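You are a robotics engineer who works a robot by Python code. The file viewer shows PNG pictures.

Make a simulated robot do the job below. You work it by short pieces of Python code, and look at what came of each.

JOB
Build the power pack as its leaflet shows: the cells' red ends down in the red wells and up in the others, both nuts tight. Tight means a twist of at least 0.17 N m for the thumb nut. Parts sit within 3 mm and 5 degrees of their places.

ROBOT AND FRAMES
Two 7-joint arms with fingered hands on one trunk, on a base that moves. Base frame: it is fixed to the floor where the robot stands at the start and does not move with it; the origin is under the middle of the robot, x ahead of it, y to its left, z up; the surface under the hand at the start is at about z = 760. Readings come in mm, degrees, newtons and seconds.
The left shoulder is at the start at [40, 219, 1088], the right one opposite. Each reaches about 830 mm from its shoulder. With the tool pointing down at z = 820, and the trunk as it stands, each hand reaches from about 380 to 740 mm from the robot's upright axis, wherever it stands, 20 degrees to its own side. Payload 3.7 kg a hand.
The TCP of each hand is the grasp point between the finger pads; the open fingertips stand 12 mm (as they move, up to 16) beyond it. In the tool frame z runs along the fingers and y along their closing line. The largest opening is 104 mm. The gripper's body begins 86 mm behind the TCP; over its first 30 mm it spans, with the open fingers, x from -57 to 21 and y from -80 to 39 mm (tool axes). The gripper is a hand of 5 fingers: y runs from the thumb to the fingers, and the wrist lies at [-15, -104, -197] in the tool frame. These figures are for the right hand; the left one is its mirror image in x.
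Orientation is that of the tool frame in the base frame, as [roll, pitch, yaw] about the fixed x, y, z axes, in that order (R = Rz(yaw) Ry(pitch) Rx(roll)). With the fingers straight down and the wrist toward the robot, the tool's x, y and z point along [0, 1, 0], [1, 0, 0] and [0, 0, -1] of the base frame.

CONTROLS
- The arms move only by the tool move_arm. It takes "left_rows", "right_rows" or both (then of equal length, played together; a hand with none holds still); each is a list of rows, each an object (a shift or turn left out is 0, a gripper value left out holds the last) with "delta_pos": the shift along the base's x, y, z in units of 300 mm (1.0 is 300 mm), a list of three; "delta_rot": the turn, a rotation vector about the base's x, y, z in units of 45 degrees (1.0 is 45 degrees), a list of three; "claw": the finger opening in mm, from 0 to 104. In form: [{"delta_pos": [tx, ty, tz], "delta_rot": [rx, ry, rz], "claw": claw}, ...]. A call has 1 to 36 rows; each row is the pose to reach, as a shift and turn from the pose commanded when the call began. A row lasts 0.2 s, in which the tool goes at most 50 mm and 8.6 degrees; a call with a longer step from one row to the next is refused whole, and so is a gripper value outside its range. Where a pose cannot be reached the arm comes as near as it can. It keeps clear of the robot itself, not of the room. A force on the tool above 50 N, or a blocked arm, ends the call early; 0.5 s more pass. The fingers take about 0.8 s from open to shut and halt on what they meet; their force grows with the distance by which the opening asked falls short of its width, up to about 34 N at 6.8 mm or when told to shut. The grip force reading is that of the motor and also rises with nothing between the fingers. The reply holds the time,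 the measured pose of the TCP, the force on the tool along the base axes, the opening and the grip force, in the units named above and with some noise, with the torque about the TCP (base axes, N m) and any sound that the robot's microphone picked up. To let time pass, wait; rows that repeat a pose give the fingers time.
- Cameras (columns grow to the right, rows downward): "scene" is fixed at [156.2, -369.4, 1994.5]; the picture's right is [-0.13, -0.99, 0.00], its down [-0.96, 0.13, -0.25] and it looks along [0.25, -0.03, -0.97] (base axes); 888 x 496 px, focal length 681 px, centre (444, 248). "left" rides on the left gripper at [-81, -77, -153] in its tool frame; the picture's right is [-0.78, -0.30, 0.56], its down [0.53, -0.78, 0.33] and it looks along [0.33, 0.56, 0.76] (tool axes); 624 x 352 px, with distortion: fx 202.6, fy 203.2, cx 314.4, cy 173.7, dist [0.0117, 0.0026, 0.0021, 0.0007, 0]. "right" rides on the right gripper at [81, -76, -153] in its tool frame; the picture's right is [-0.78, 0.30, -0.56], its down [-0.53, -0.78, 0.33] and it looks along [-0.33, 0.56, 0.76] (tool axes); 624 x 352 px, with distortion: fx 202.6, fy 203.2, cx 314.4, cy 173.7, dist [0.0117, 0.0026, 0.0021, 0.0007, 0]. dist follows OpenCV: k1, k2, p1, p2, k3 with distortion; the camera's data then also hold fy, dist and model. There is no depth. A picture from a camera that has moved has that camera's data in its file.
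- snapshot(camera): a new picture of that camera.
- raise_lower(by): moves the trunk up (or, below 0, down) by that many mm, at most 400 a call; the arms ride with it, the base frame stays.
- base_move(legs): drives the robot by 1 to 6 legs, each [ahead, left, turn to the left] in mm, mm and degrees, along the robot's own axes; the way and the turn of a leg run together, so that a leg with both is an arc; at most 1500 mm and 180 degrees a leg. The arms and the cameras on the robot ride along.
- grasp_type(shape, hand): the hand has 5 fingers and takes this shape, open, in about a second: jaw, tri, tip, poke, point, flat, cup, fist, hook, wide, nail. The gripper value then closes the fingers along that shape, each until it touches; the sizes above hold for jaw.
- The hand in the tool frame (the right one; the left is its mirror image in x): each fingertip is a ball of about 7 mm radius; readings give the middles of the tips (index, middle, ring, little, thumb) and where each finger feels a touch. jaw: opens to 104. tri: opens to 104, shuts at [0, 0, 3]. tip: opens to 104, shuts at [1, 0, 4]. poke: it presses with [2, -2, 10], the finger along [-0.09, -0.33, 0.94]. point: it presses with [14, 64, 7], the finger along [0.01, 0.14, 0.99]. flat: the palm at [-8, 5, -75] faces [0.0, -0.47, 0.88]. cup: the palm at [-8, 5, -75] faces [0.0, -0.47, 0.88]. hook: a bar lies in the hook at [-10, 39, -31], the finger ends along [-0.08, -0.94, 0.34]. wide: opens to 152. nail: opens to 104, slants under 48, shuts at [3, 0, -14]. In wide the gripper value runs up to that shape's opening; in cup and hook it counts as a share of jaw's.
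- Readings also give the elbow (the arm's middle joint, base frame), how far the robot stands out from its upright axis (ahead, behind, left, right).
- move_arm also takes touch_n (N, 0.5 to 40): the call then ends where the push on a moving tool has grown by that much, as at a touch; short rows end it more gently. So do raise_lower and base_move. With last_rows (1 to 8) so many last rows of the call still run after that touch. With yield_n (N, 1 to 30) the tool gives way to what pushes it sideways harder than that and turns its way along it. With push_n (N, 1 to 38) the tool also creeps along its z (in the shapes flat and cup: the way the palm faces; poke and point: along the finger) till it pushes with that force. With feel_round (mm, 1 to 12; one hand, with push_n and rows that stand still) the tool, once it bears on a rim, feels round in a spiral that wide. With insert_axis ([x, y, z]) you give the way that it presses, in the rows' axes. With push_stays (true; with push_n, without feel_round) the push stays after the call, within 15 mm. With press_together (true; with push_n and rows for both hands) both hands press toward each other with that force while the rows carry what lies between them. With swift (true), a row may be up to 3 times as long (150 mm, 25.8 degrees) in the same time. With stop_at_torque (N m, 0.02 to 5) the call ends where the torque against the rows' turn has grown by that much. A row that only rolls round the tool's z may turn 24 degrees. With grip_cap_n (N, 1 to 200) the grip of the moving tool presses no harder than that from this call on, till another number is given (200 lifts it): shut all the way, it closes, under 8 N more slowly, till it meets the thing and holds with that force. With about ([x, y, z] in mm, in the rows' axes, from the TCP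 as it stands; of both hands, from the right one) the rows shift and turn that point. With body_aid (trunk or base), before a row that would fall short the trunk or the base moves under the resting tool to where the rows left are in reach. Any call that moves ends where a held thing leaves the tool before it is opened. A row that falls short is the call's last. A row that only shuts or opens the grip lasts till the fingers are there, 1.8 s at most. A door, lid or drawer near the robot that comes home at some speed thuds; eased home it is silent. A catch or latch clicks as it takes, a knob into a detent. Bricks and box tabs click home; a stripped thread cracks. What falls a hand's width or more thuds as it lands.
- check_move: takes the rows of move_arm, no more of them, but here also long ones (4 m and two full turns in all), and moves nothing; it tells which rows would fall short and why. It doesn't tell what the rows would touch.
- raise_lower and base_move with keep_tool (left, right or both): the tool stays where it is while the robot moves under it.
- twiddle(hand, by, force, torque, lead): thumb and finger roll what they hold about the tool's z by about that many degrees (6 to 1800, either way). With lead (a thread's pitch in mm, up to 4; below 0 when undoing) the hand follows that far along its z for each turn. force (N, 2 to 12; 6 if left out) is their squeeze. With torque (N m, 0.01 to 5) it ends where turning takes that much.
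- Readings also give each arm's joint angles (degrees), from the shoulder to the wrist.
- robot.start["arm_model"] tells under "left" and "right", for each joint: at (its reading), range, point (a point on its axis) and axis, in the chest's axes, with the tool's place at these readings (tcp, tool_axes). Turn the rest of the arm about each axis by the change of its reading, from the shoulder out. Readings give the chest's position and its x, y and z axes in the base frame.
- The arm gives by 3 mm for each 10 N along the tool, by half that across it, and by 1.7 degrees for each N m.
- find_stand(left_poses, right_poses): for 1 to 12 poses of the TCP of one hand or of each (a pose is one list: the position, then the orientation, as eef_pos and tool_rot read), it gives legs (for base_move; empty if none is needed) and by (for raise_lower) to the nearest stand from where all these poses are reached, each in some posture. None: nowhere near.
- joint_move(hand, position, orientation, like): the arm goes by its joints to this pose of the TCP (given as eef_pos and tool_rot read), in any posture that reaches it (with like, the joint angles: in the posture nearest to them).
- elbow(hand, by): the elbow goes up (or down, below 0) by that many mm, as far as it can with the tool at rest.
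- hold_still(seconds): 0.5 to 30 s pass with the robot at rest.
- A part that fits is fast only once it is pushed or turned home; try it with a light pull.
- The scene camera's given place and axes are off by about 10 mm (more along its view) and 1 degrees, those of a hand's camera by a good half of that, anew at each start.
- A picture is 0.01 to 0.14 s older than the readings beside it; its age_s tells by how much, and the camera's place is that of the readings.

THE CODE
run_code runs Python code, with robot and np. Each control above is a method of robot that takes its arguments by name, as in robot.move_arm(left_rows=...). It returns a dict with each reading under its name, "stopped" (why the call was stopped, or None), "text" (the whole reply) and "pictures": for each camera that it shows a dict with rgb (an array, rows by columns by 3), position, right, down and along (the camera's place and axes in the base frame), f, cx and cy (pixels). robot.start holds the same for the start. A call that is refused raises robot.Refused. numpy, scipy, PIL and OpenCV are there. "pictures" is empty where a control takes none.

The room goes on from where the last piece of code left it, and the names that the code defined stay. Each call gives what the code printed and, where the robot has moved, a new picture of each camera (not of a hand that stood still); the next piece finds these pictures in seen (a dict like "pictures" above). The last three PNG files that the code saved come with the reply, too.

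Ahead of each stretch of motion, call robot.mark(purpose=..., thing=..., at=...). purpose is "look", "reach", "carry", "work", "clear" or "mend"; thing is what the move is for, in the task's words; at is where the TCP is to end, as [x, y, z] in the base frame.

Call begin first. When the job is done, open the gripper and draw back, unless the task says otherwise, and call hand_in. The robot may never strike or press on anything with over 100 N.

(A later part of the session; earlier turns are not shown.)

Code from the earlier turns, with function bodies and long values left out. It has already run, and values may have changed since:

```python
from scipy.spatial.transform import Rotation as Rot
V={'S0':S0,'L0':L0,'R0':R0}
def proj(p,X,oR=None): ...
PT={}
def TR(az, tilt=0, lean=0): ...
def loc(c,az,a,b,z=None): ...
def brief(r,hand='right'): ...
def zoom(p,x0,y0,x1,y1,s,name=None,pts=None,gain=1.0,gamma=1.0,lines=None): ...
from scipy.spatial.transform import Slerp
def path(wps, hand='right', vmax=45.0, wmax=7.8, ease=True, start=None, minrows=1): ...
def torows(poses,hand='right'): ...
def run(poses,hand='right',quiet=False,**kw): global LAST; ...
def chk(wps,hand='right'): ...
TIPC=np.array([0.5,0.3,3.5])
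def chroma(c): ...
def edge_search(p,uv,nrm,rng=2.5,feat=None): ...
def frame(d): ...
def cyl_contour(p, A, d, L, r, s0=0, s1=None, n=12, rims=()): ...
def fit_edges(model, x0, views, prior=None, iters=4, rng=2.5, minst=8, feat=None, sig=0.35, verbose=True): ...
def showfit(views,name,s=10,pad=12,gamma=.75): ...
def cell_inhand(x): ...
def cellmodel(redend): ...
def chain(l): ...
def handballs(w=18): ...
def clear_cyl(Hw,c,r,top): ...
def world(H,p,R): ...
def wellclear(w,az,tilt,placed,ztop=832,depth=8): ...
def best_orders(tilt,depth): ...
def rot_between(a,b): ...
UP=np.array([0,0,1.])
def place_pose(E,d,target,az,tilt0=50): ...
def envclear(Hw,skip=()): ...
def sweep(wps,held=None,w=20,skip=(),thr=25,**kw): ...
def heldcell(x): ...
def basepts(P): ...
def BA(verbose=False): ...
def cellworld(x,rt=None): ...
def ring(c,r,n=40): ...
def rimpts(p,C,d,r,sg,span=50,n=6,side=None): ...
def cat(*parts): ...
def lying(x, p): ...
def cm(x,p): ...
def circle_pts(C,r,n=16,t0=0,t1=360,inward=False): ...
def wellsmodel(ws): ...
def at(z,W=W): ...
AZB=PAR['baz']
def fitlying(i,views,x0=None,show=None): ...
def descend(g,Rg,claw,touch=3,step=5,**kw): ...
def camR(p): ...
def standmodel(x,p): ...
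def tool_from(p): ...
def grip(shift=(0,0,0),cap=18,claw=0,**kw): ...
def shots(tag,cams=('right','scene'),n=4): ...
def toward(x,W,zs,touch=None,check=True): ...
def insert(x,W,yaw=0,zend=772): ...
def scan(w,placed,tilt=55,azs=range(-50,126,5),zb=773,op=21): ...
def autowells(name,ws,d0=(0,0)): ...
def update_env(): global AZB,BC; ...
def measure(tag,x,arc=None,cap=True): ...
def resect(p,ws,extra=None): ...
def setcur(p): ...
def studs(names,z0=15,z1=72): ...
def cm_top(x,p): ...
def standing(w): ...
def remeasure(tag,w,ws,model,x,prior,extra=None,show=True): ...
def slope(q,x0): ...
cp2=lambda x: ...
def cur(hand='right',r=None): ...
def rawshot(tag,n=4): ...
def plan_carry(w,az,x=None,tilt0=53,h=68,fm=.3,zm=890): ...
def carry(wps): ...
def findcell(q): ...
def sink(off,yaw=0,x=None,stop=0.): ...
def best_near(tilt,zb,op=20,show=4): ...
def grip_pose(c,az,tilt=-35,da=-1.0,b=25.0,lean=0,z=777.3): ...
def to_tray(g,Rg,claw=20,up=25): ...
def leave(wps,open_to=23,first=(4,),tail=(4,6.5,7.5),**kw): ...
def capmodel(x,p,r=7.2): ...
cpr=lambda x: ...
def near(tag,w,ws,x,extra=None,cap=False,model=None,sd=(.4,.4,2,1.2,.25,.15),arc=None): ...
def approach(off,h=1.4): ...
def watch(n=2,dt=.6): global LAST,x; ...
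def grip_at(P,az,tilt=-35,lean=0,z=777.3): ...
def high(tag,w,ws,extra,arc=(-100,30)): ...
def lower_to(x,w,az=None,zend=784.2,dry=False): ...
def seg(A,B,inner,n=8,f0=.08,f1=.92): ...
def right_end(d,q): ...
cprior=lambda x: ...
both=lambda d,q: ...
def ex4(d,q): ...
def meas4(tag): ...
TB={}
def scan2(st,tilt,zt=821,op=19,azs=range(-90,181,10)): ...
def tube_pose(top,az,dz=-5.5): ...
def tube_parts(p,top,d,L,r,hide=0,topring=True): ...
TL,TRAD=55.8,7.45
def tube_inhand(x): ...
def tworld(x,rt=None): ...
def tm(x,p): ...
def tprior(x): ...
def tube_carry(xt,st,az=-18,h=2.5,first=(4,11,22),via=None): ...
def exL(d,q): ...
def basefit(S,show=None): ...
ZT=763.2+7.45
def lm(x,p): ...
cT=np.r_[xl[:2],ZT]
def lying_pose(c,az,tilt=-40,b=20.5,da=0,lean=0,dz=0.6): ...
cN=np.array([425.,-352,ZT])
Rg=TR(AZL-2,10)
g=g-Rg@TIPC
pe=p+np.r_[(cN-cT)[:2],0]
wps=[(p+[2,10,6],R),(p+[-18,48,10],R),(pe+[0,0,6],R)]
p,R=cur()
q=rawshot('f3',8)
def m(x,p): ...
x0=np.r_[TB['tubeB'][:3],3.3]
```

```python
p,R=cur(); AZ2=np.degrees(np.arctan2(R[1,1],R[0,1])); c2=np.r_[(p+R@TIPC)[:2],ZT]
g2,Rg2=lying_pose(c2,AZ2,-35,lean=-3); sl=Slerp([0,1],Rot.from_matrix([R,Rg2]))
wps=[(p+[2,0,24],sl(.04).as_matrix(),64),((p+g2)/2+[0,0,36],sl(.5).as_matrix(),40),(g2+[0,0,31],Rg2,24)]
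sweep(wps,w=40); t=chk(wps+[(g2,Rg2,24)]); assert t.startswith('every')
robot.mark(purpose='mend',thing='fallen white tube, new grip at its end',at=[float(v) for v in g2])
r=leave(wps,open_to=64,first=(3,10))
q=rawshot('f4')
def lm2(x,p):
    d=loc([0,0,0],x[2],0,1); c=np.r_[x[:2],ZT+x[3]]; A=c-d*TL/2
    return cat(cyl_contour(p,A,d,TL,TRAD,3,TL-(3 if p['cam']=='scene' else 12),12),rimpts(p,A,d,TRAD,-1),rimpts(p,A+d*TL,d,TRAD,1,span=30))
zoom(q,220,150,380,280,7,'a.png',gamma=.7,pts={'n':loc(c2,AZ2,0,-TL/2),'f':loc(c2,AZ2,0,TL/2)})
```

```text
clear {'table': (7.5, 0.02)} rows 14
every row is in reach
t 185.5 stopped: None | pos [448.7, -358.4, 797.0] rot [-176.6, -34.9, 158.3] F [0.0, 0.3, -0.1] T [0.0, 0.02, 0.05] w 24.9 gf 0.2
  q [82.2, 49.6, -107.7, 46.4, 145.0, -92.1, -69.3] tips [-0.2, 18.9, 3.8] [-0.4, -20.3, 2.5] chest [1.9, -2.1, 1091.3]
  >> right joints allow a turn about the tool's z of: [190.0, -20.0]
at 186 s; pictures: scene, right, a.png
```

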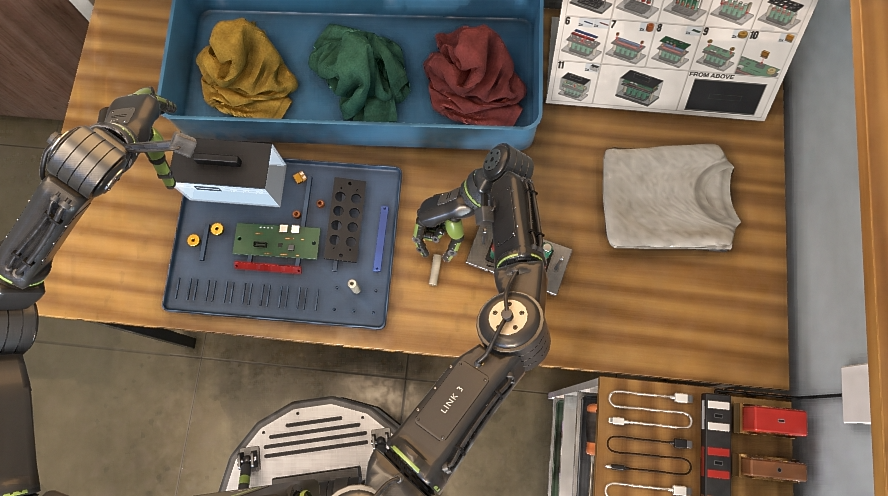

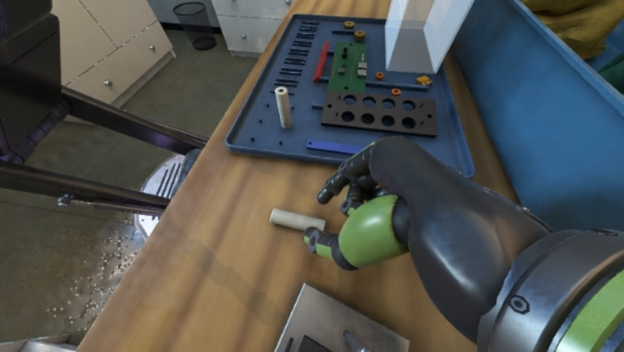

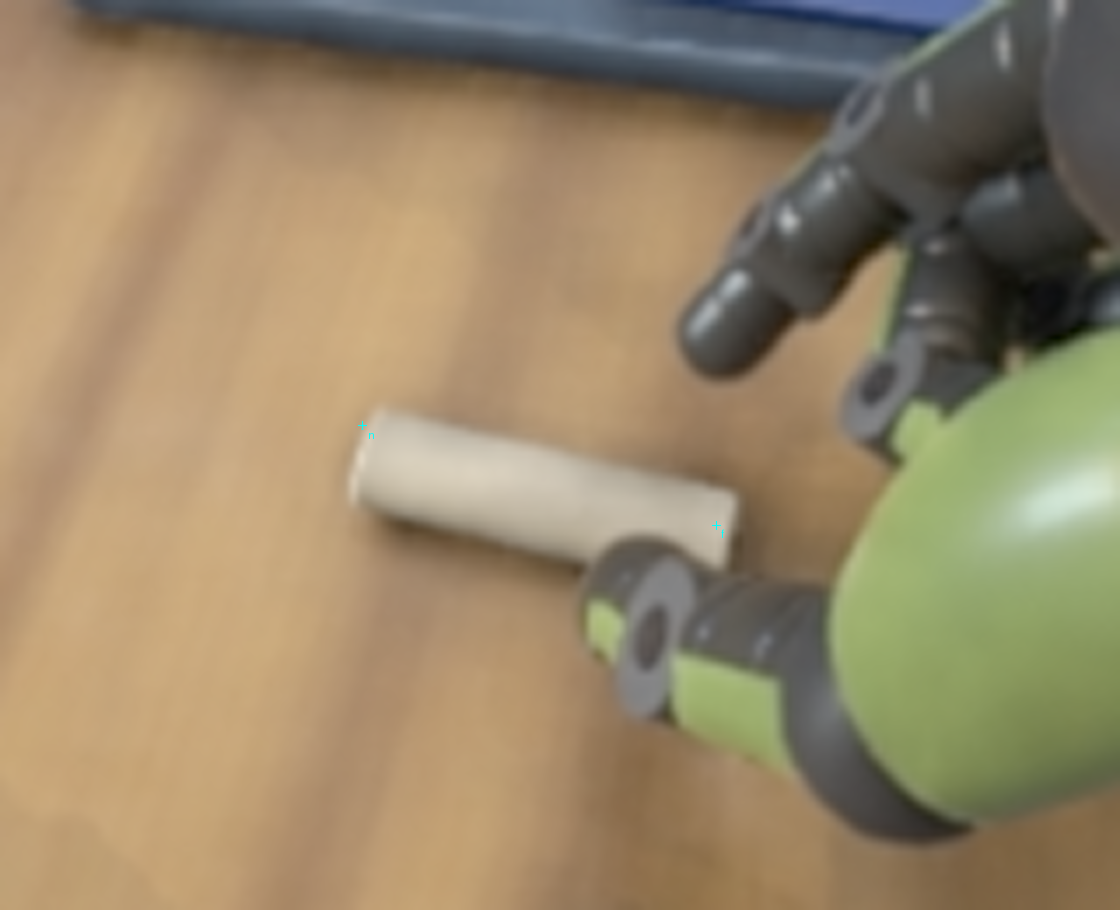

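```python
xl=fit_edges(lm2,[c2[0]+1,c2[1]-3,AZ2+3,0],[q],lambda x:np.array([x[3]/.5]),iters=6,rng=3.5); 
S=shots('f4',('scene',))[0]; xs=fit_edges(lm2,xl,[S],lambda x:np.array([x[3]/.2]),iters=4,rng=2); showfit([q,S],'a.png')
g2,Rg2=lying_pose(np.r_[xl[:2],ZT],xl[2],-35,lean=-1.5,b=19.5,dz=-0.2)
r=descend(g2,Rg2,22,touch=1.5,step=4.5)
q=rawshot('f5'); xl=fit_edges(lm2,xl,[q],lambda x:np.array([x[3]/.5]),iters=5,rng=2.5); showfit([q],'b.png',pad=25)
print('shift',lying_pose(np.r_[xl[:2],ZT],xl[2],-35,lean=-1.5,b=19.5,dz=0)[0]-cur()[0])
```

```text
fit [ 426.79 -354.17  -17.46   -1.03] +- [0.14 0.2  0.55 0.44] n [35] rms 0.37
fit [ 427.13 -353.45  -16.75   -0.02] +- [0.27 0.18 0.61 0.2 ] n [36] rms 0.32
t 187.6 stopped: stopped in row 6 (right hand): the force on the tool changed by as much as was asked; the commanded pose now lies on the row's line, as far along as the tool got | pos [446.6, -360.2, 773.3] rot [-178.3, -35.1, 161.5] F [0.3, 0.9, -0.5] T [0.02, -0.04, 0.02] w 19.1 gf 0.1
  q [77.0, 47.0, -102.8, 40.8, 142.6, -94.7, -73.9] tips [-0.2, 17.9, 4.3] [0.1, -19.1, 2.1] chest [2.6, -2.2, 1089.3]
  >> right_touch: [[-4.7, 18.7, 10.8], -, -, -, -]
  >> right joints allow a turn about the tool's z of: [200.0, -10.0]
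  >> stopped in row 6 (right hand): the force on the tool changed by as much as was asked; the commanded pose now lies on the row's line, as far along as the tool got
fit [ 426.55 -354.53  -17.15   -1.44] +- [0.14 0.21 0.47 0.42] n [36] rms 0.4
shift [ 1.01 -0.4   0.12]
at 188 s; pictures: scene, right, a.png, b.png
```

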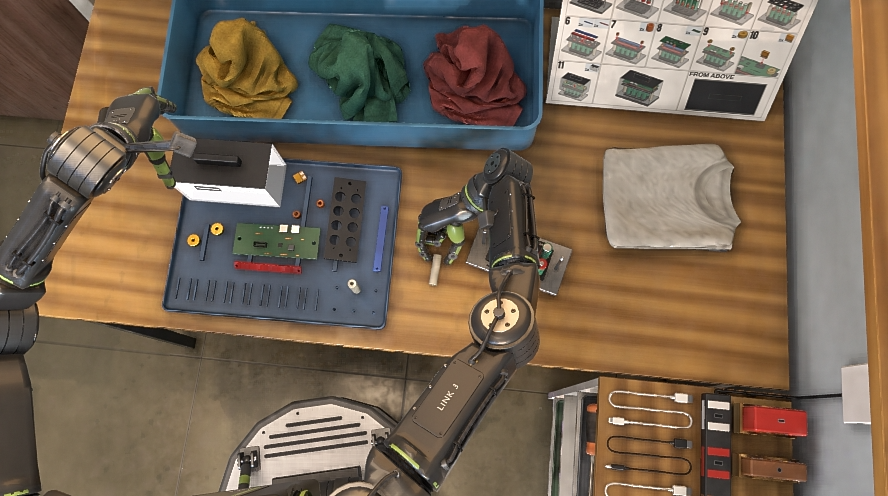

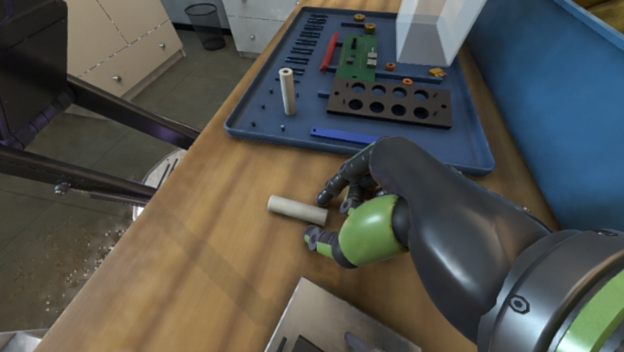

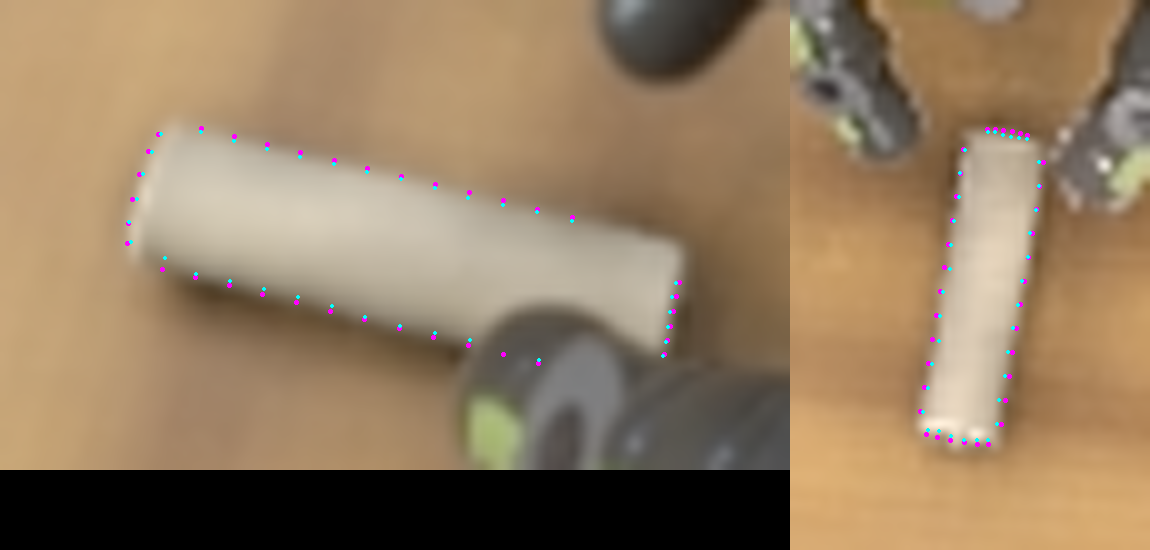

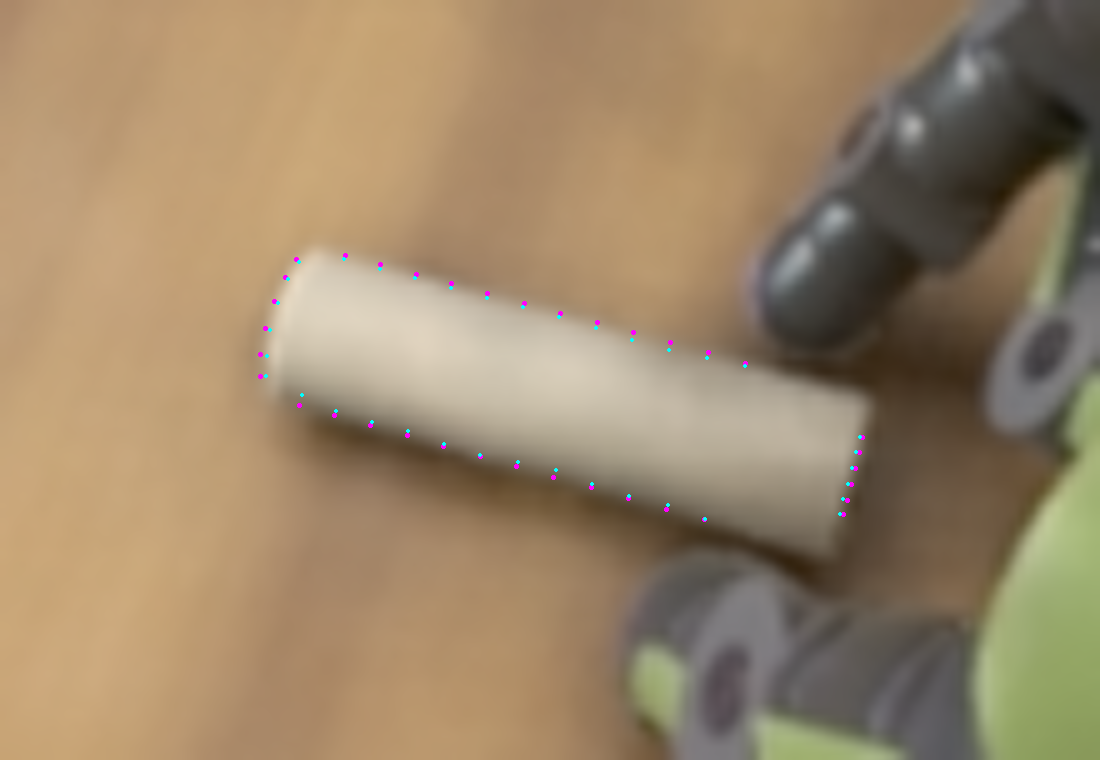

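```python
p,R=cur(); ax=loc([0,0,0],xl[2],0,1); Rn=Rot.from_rotvec(ax*np.radians(1.5)).as_matrix()@R; I0=np.array([0,18,4.])
r=run([(p+R@I0-Rn@I0+[0.3,-0.2,0.1],Rn,0)],grip_cap_n=3)
TT=55; RT0=TR(0,TT); LV=RT0.T@np.array([[0,1,0],[1,0,0],[0,0,1.]]).T
def tprior(x):
    n=x[0]+x[2]*np.tan(np.radians(x[3])); yy=x[1]+x[2]*np.tan(np.radians(x[4]))
    return np.array([(n+.7)/1.2,yy/1.5,(x[2]-47.5)/3,x[3]/1.5,x[4]/3])
def tfit(tag,x0,views=None,show='a.png',prior=None):
    q=rawshot(tag); x=fit_edges(tm,x0,[q],prior or tprior,iters=5,rng=2.5,minst=4)
    if show: showfit([q],show,s=12,pad=24)
    return x,q
xt,q=tfit('f6',[-.7,0,47.5,0,0],show='a.png')
r=robot.hold_still(seconds=1.0); LAST=r; brief(r)
xt,q=tfit('f7',xt,show='b.png')
```

```text
t 188.3 stopped: None | pos [448.3, -362.0, 772.7] rot [-179.6, -34.9, 162.2] F [0.0, 0.5, 2.1] T [-0.02, 0.02, 0.03] w 2.9 gf 2.5
  q [76.5, 46.7, -102.3, 39.3, 143.2, -95.4, -75.1] tips [-0.3, 12.9, 5.1] [1.8, -12.6, 4.1] chest [2.4, -2.2, 1089.3]
  >> right_touch: [[0.1, 6.3, 4.1], -, -, -, [-1.8, -10.2, 8.5]]
  >> right joints allow a turn about the tool's z of: [200.0, -10.0]
fit [-1.71 -0.27 47.48 -0.37  0.03] +- [0.58 0.31 0.22 0.96 0.62] n [34] rms 0.32
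t 189.3 stopped: None | pos [446.8, -361.7, 772.2] rot [-179.6, -34.9, 162.2] F [-0.6, -0.9, 0.6] T [0.0, -0.01, -0.01] w 9.6 gf 3.3
  q [76.5, 46.6, -102.3, 39.4, 143.2, -95.3, -75.1] tips [1.6, 11.6, 4.5] [1.1, -13.3, 2.5] chest [2.6, -2.3, 1089.3]
  >> left_mean force: [0.02, -0.2, 0.13]
  >> right_mean force: [-0.16, -0.34, 0.65]
  >> right_touch: [[1.0, 7.4, 4.0], -, -, -, [-0.1, -8.4, 5.4]]
fit [-1.78 -0.92 47.17 -0.31  0.95] +- [0.63 0.32 0.23 0.99 0.63] n [34] rms 0.33
at 189 s; pictures: scene, right, a.png, b.png
```

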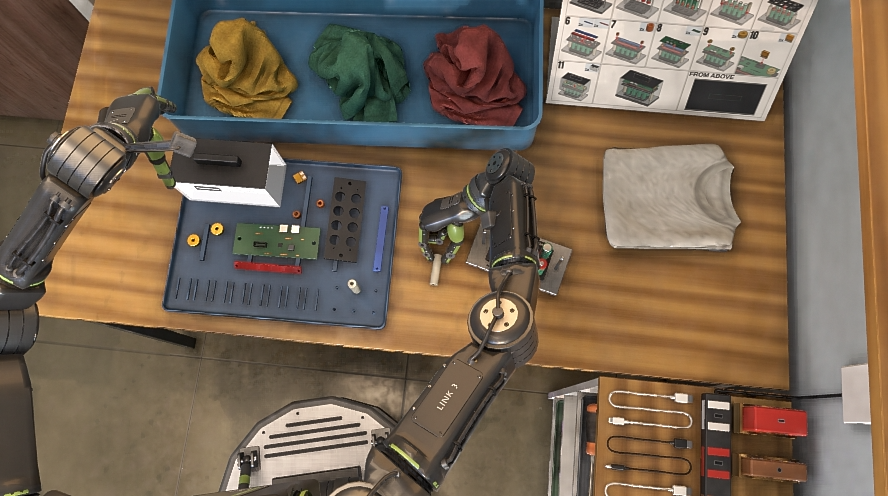

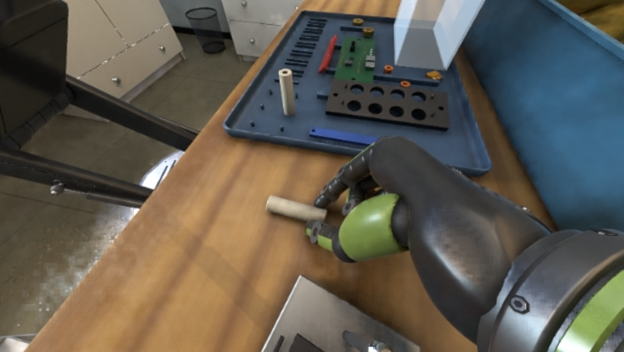

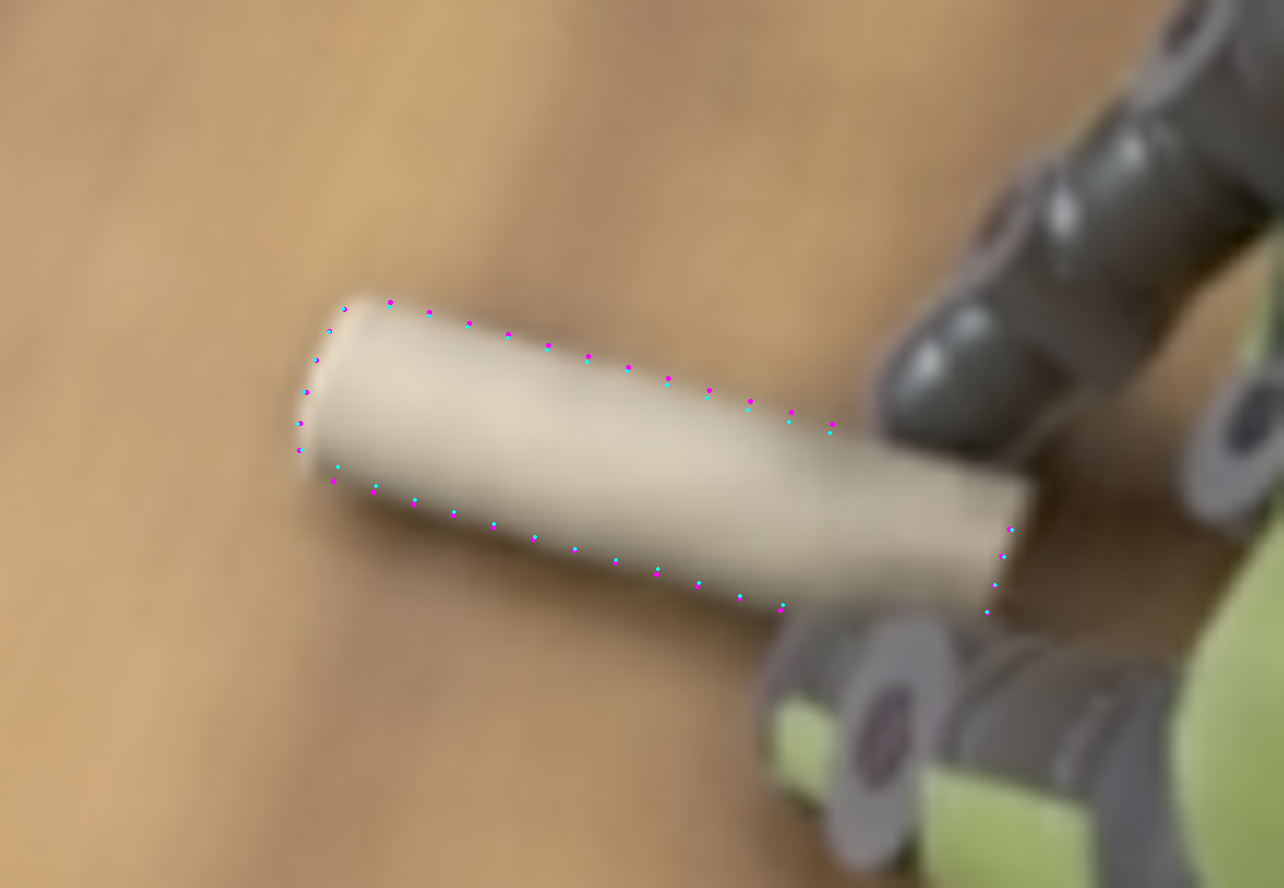

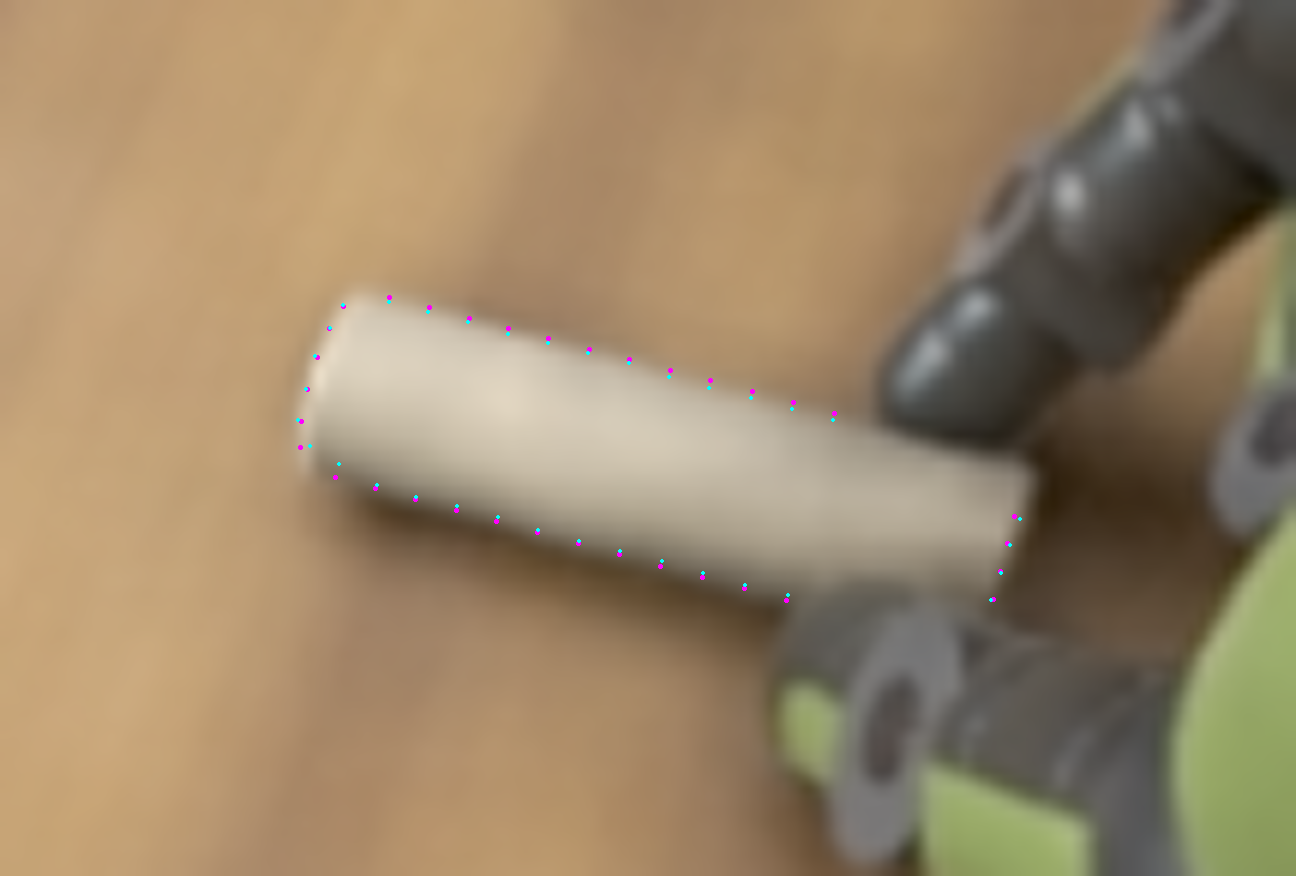

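```python
xt=np.array([-1.2,-0.7,47.3,0,0.8])
B,d=tube_inhand(xt); p,R=cur(); Rn=TR(-12,TT); Rn=rot_between(Rn@d,UP)@Rn; pe=PT['studL']+[0,0,9]-Rn@B; sl=Slerp([0,1],Rot.from_matrix([R,Rn]))
st0=(p+[0,0,9],R)
wps=[(p+[0,0,40],sl(.08).as_matrix()),(np.r_[p[:2]+(pe-p)[:2]*.15,880],sl(.45).as_matrix()),(np.r_[p[:2]+(pe-p)[:2]*.6,pe[2]+10],sl(.85).as_matrix()),(pe+[0,0,8],Rn)]
held=np.array([np.r_[B+d*k,7.5] for k in range(5,52,6)]); sweep(wps,held,start=st0)
ps=[(p+[0,0,3],R,None),(p+[0,0,9],R,None)]+path(wps,start=st0)+[(pe+[0,0,k],Rn,None) for k in (3.5,1,0)]
t=robot.check_move(right_rows=torows(ps+[(pe-[0,0,99],Rn,None)]))['text'].split('\n')[0]; print(t,len(ps)); assert t.startswith('every')
robot.mark(purpose='carry',thing='first white tube onto the left stud',at=[float(v) for v in pe-[0,0,99]])
r=run(ps)
q=rawshot('f8',6); S=shots('f8',('scene',),6)[0]
zoom(q,190,140,360,270,7,'a.png',gamma=.7,pts={'L':PT['studL'],'Lb':PT['studLb'],'R':PT['studR'],'B':tworld(xt)[0]})
u,v=proj(S,PT['studL'])[0].astype(int); zoom(S,u-22,v-26,u+22,v+22,16,'b.png',pts={'L':PT['studL'],'T':tworld(xt)[0]+[0,0,TL]})
```

```text
clear {'studL': (13.8, 1.0), 'table': (13.1, 0.02)} rows 16
every row is in reach 21
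t 193.6 stopped: None | pos [465.5, -443.2, 923.2] rot [178.7, 55.0, 77.0] F [-1.2, -0.5, 0.4] T [0.02, -0.03, -0.02] w 9.5 gf 2.6
  q [108.0, 59.7, -120.6, 116.2, 34.4, -101.4, 49.5] tips [1.6, 11.6, 4.5] [1.1, -13.3, 2.5] chest [2.2, -2.1, 1089.3]
  >> right_touch: [[-0.4, 7.2, 3.4], -, -, -, [0.8, -7.1, 4.3]]
  >> right joints allow a turn about the tool's z of: [40.0, -160.0]
at 194 s; pictures: scene, right, a.png, b.png
```

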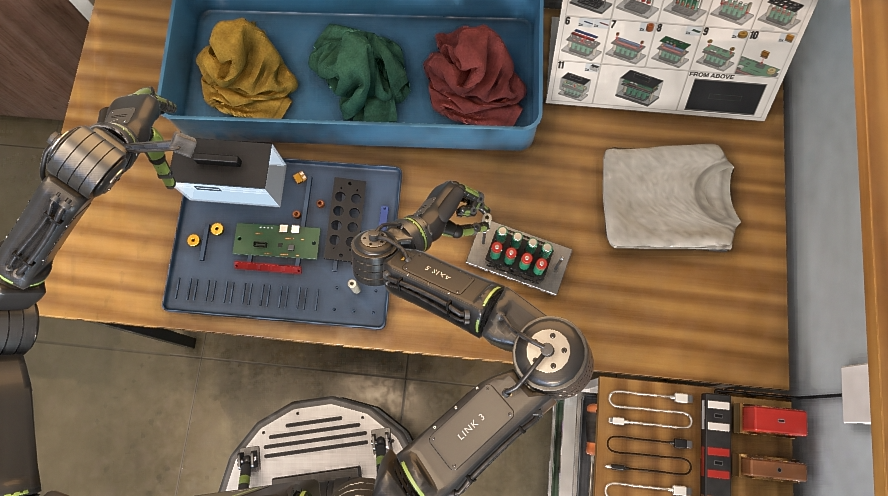

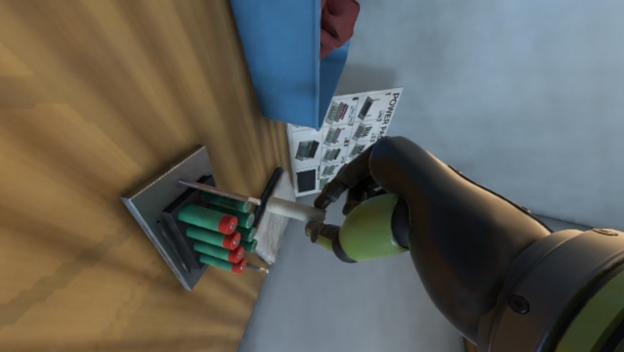

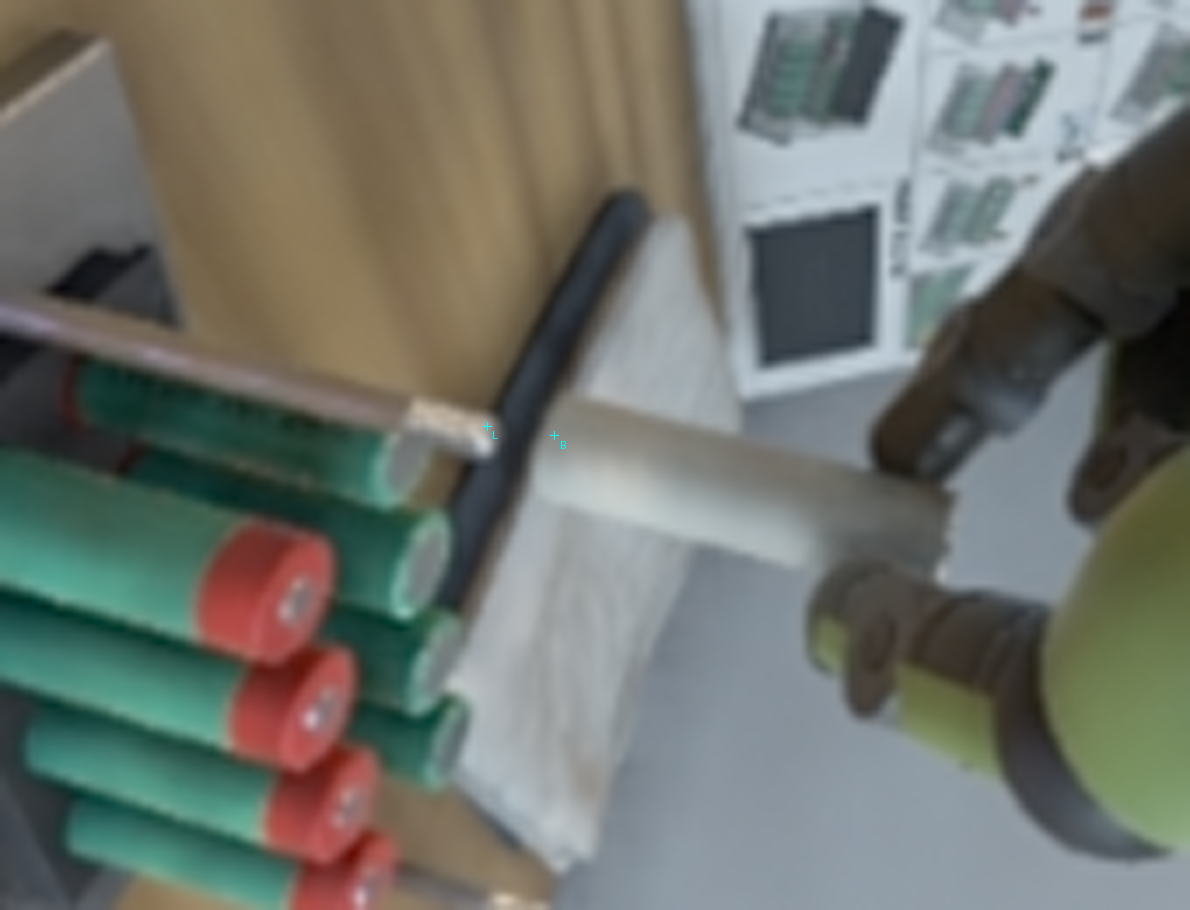

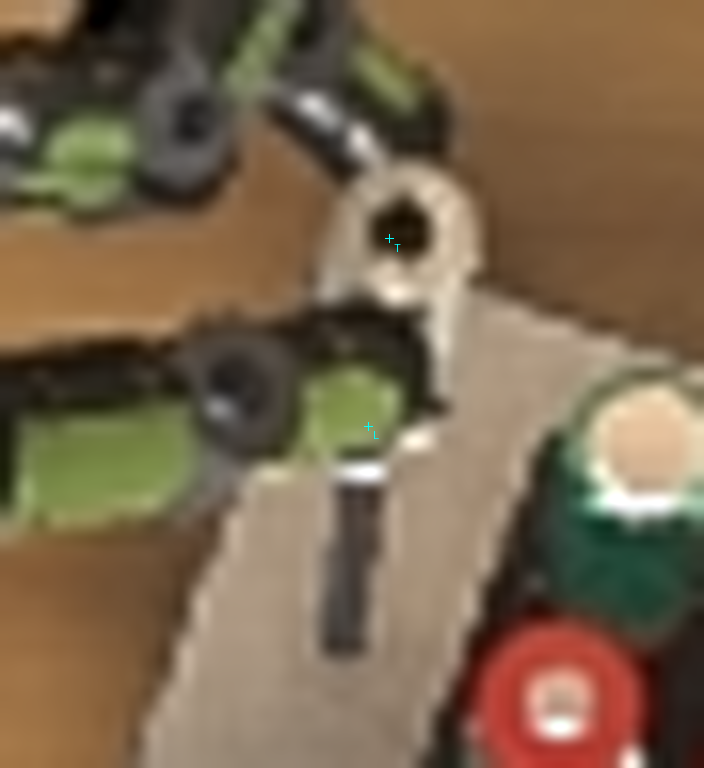

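```python
def exL2(d,q):
    eb=loc([0,0,0],AZB,0,1); ea=loc([0,0,0],AZB,1,0)
    return [cyl_contour(q,PT['studLb']+d,UP,90,2.9,4,76,12),seg(PT['bsNL']+d,PT['bsFL']+d,5*ea,8,.05,.95),seg(PT['bsNLb']+d,PT['bsNRb']+d,5*eb,8,.05,.95),seg(PT['hNLb']+d,PT['hFLb']+d,5*ea,6,.05,.45),cyl_contour(q,PT['studRb']+d,UP,90,2.9,70,86,4)]
def tm(x,p):
    B,d=tworld(x,p['rt']); top=B+d*TL
    if p['cam']=='scene': return cat(circle_pts(top,TRAD,10,*p.get('arc',(-110,110))),circle_pts(top,3.2,10))
    return cat(*tube_parts(p,top,d,TL,TRAD,hide=14,topring=False),rimpts(p,top,d,TRAD,1,side=1,span=25,n=4))
def tmeas(tag,x0,st,ex,new=True,arc=(-110,110),sd=(3,3,1.5,2,3)):
    if new: q=rawshot(tag,6); S=shots(tag,('scene',),6)[0]
    else: q=V['R'+tag]; S=V['S'+tag]
    resect(q,[],ex); setcur(q); S['rt']=q['rt']; S['arc']=arc; x0=np.array(x0,float)
    pr=lambda x:(x-x0)/np.array(sd)
    x1=fit_edges(tm,x0,[q],lambda x:np.r_[pr(x),(x[0]+x[2]*np.tan(np.radians(x[3]))+1.2)/1.0],iters=5,rng=2.5,minst=3)
    x2=fit_edges(tm,x1,[q,S],pr,iters=5,rng=2,minst=3); showfit([q,S],'a.png',s=14)
    for y in (x1,x2): B,d=tworld(y); print('  off',B-PT[st],'axis',np.degrees(d[:2]))
    u,v=proj(q,PT[st])[0].astype(int); zoom(q,u-24,v-16,u+36,v+24,18,'b.png',gamma=.9,lines=[[PT[st]-[0,0,20],PT[st]],ring(PT[st],2.9),ring(B,TRAD),[B,B+d*30]])
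    return x2,B-PT[st]
xt,off=tmeas('f8',xt,'studL',exL2,new=False)
```

```text
fit [-1.11 -0.19  0.11] +- [0.08 0.39 0.43] n [52] rms 0.34
fit [-1.15 -2.   46.84 -0.44  0.98] +- [0.55 0.26 0.2  1.   0.55] n [34] rms 0.18
fit [-1.36 -1.97 47.01 -1.34  1.58] +- [0.56 0.26 0.13 0.6  0.34] n [34, 20] rms 0.18
  off [1.14 0.31 9.51] axis [ 0.21 -0.45]
  off [1.13 0.1  9.34] axis [ 0.61 -1.45]
at 194 s; pictures: a.png, b.png
```

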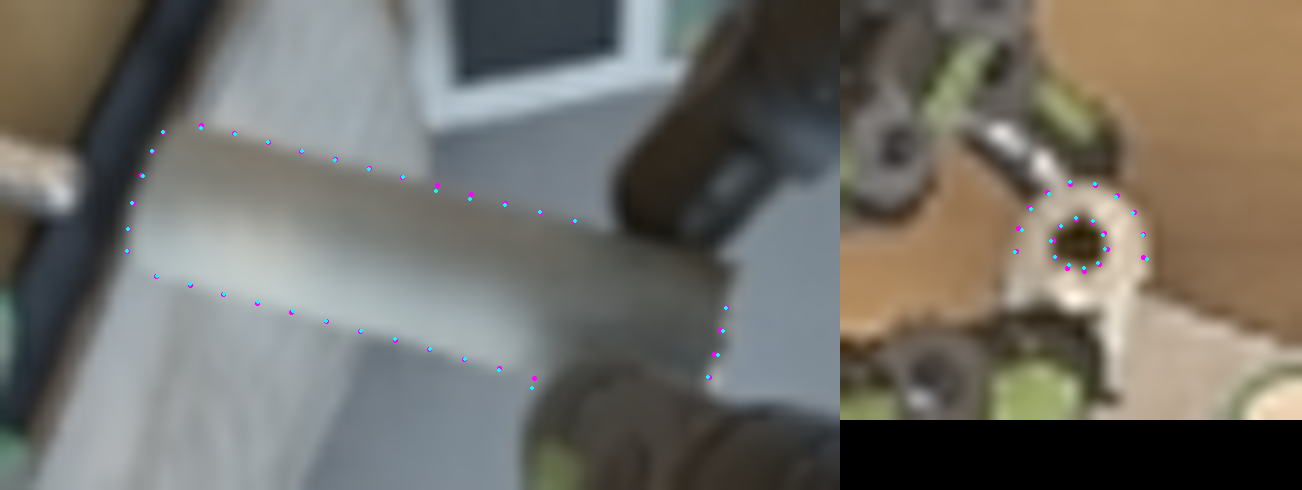

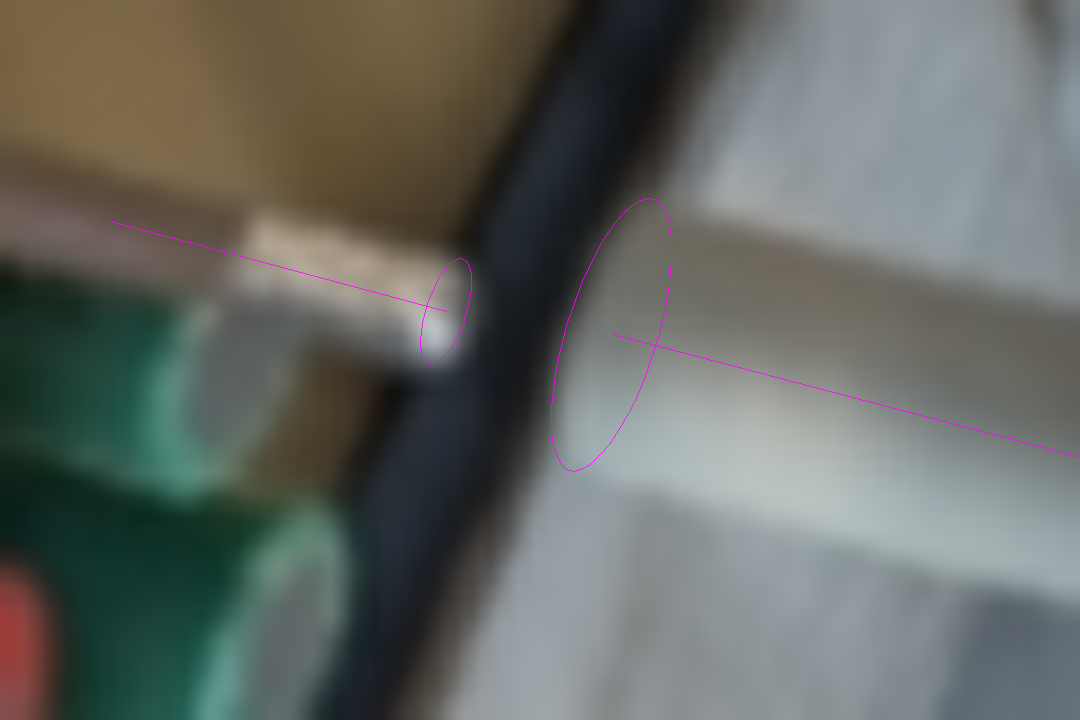

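```python
r=approach(off,1.5)
xt,off=tmeas('f9',xt,'studL',exL2,sd=(1,1,1,1,1))
```

```text
t 194.7 stopped: None | pos [464.2, -443.3, 915.8] rot [178.8, 55.0, 77.2] F [0.4, -0.4, 0.2] T [-0.02, 0.04, -0.02] w 9.5 gf 3.1
  q [107.1, 59.6, -120.8, 116.2, 33.9, -101.2, 50.4] tips [1.6, 11.6, 4.5] [1.1, -13.3, 2.5] chest [2.2, -2.1, 1089.3]
  >> right_touch: [[-0.2, 7.0, 3.9], -, -, -, [-0.1, -6.3, 3.8]]
  >> right joints allow a turn about the tool's z of: [40.0, -160.0]
fit [-0.32  1.36  0.24] +- [0.08 0.4  0.43] n [52] rms 0.32
fit [-1.54 -1.75 46.84 -0.86  1.03] +- [0.49 0.24 0.18 0.73 0.44] n [34] rms 0.19
fit [-1.63 -1.8  46.84 -0.95  1.37] +- [0.45 0.22 0.13 0.48 0.3 ] n [34, 20] rms 0.18
  off [0.27 0.25 2.49] axis [ 0.18 -0.93]
  off [0.2  0.18 2.49] axis [ 0.49 -1.08]
at 195 s; pictures: scene, right, a.png, b.png
```

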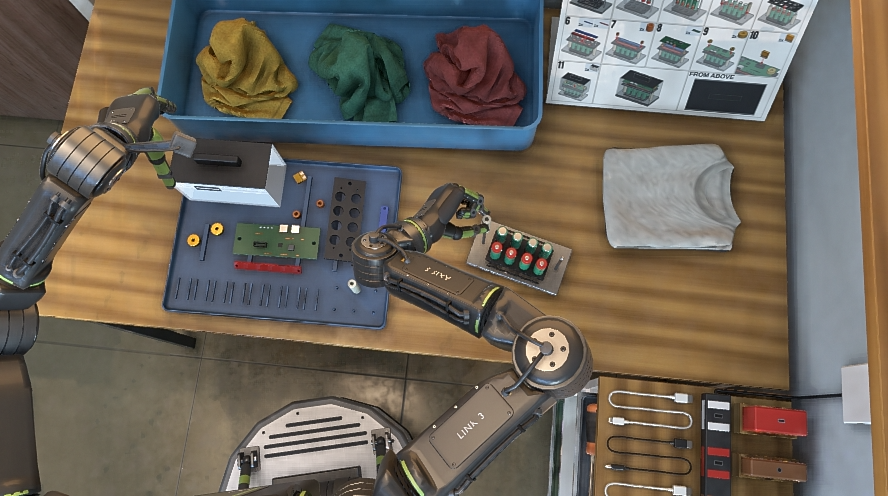

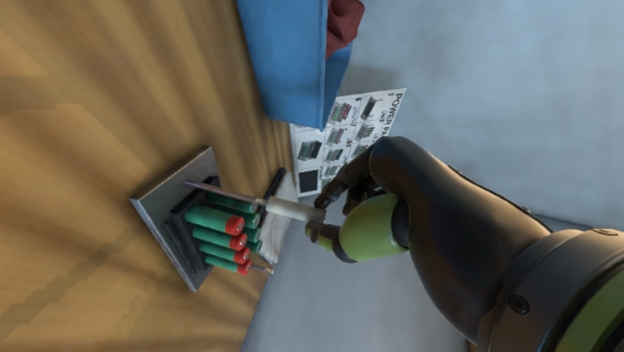

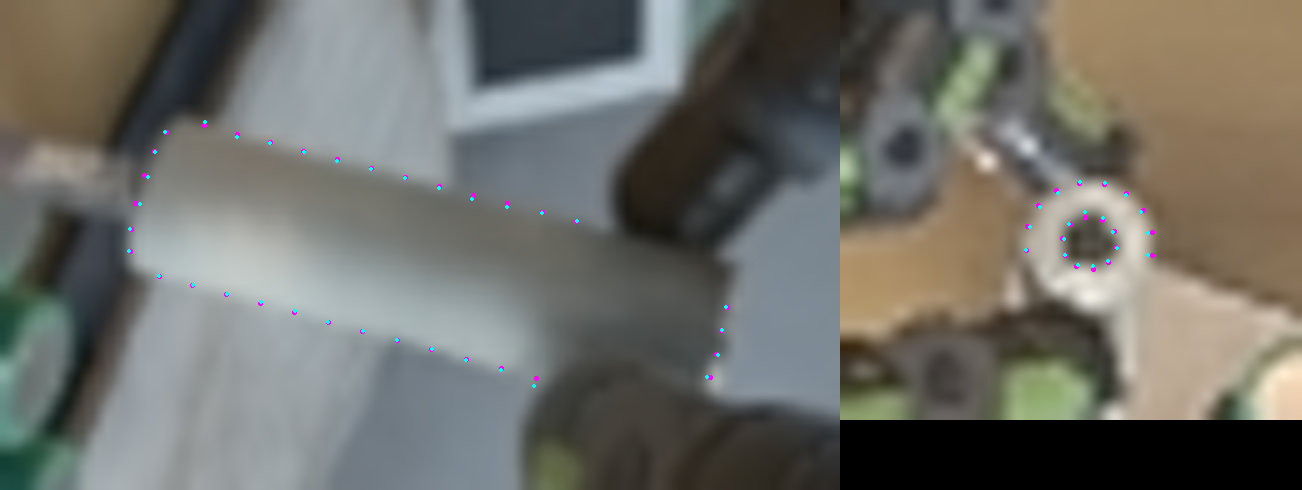

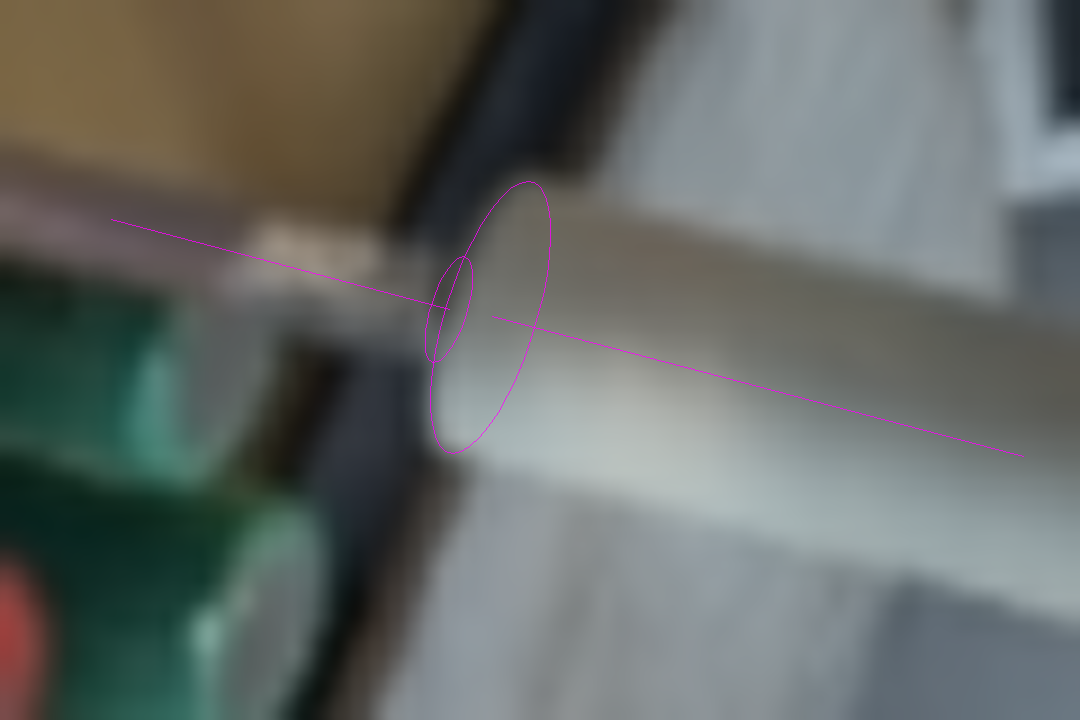

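```python
def thread(off,depths=(1.3,2.6,4.2,6.5,9),touch=1.5):
    p,R=cur(); s=np.r_[-off[:2],0]; h0=off[2]
    zs=[min(.3,h0*.2),max(h0-.9,.4),h0+.2]+[h0+k for k in depths]
    return run([(p+s-[0,0,z],R,None) for z in zs],touch_n=touch)
r=thread(off)
q=rawshot('f10',4); resect(q,[],exL2); setcur(q); xt2=fit_edges(tm,xt,[q],lambda x:(x-xt)/[1,1,3,2,2],iters=5,rng=2.5,minst=3); showfit([q],'a.png',s=12,pad=30); print(tworld(xt2)[0]-PT['studL'],np.degrees(tworld(xt2)[1][:2]))
```

```text
t 196.7 stopped: None | pos [461.8, -441.6, 905.0] rot [178.8, 55.0, 77.2] F [0.4, 0.4, 0.0] T [-0.01, 0.01, -0.01] w 9.5 gf 2.3
  q [105.4, 59.4, -121.1, 116.2, 32.7, -101.0, 51.8] tips [1.6, 11.6, 4.5] [1.1, -13.3, 2.5] chest [2.2, -2.1, 1089.3]
  >> right_touch: [[0.5, 7.3, 3.8], -, -, -, [-0.5, -6.6, 3.7]]
  >> right joints allow a turn about the tool's z of: [40.0, -170.0]
fit [-1.49  0.69 -0.06] +- [0.09 0.42 0.43] n [50] rms 0.34
fit [-1.27 -1.53 46.76 -1.43  0.88] +- [0.55 0.27 0.3  1.58 0.75] n [34] rms 0.17
[-1.08  1.3  -8.85] [-0.05 -1.36]
at 197 s; pictures: scene, right, a.png
```

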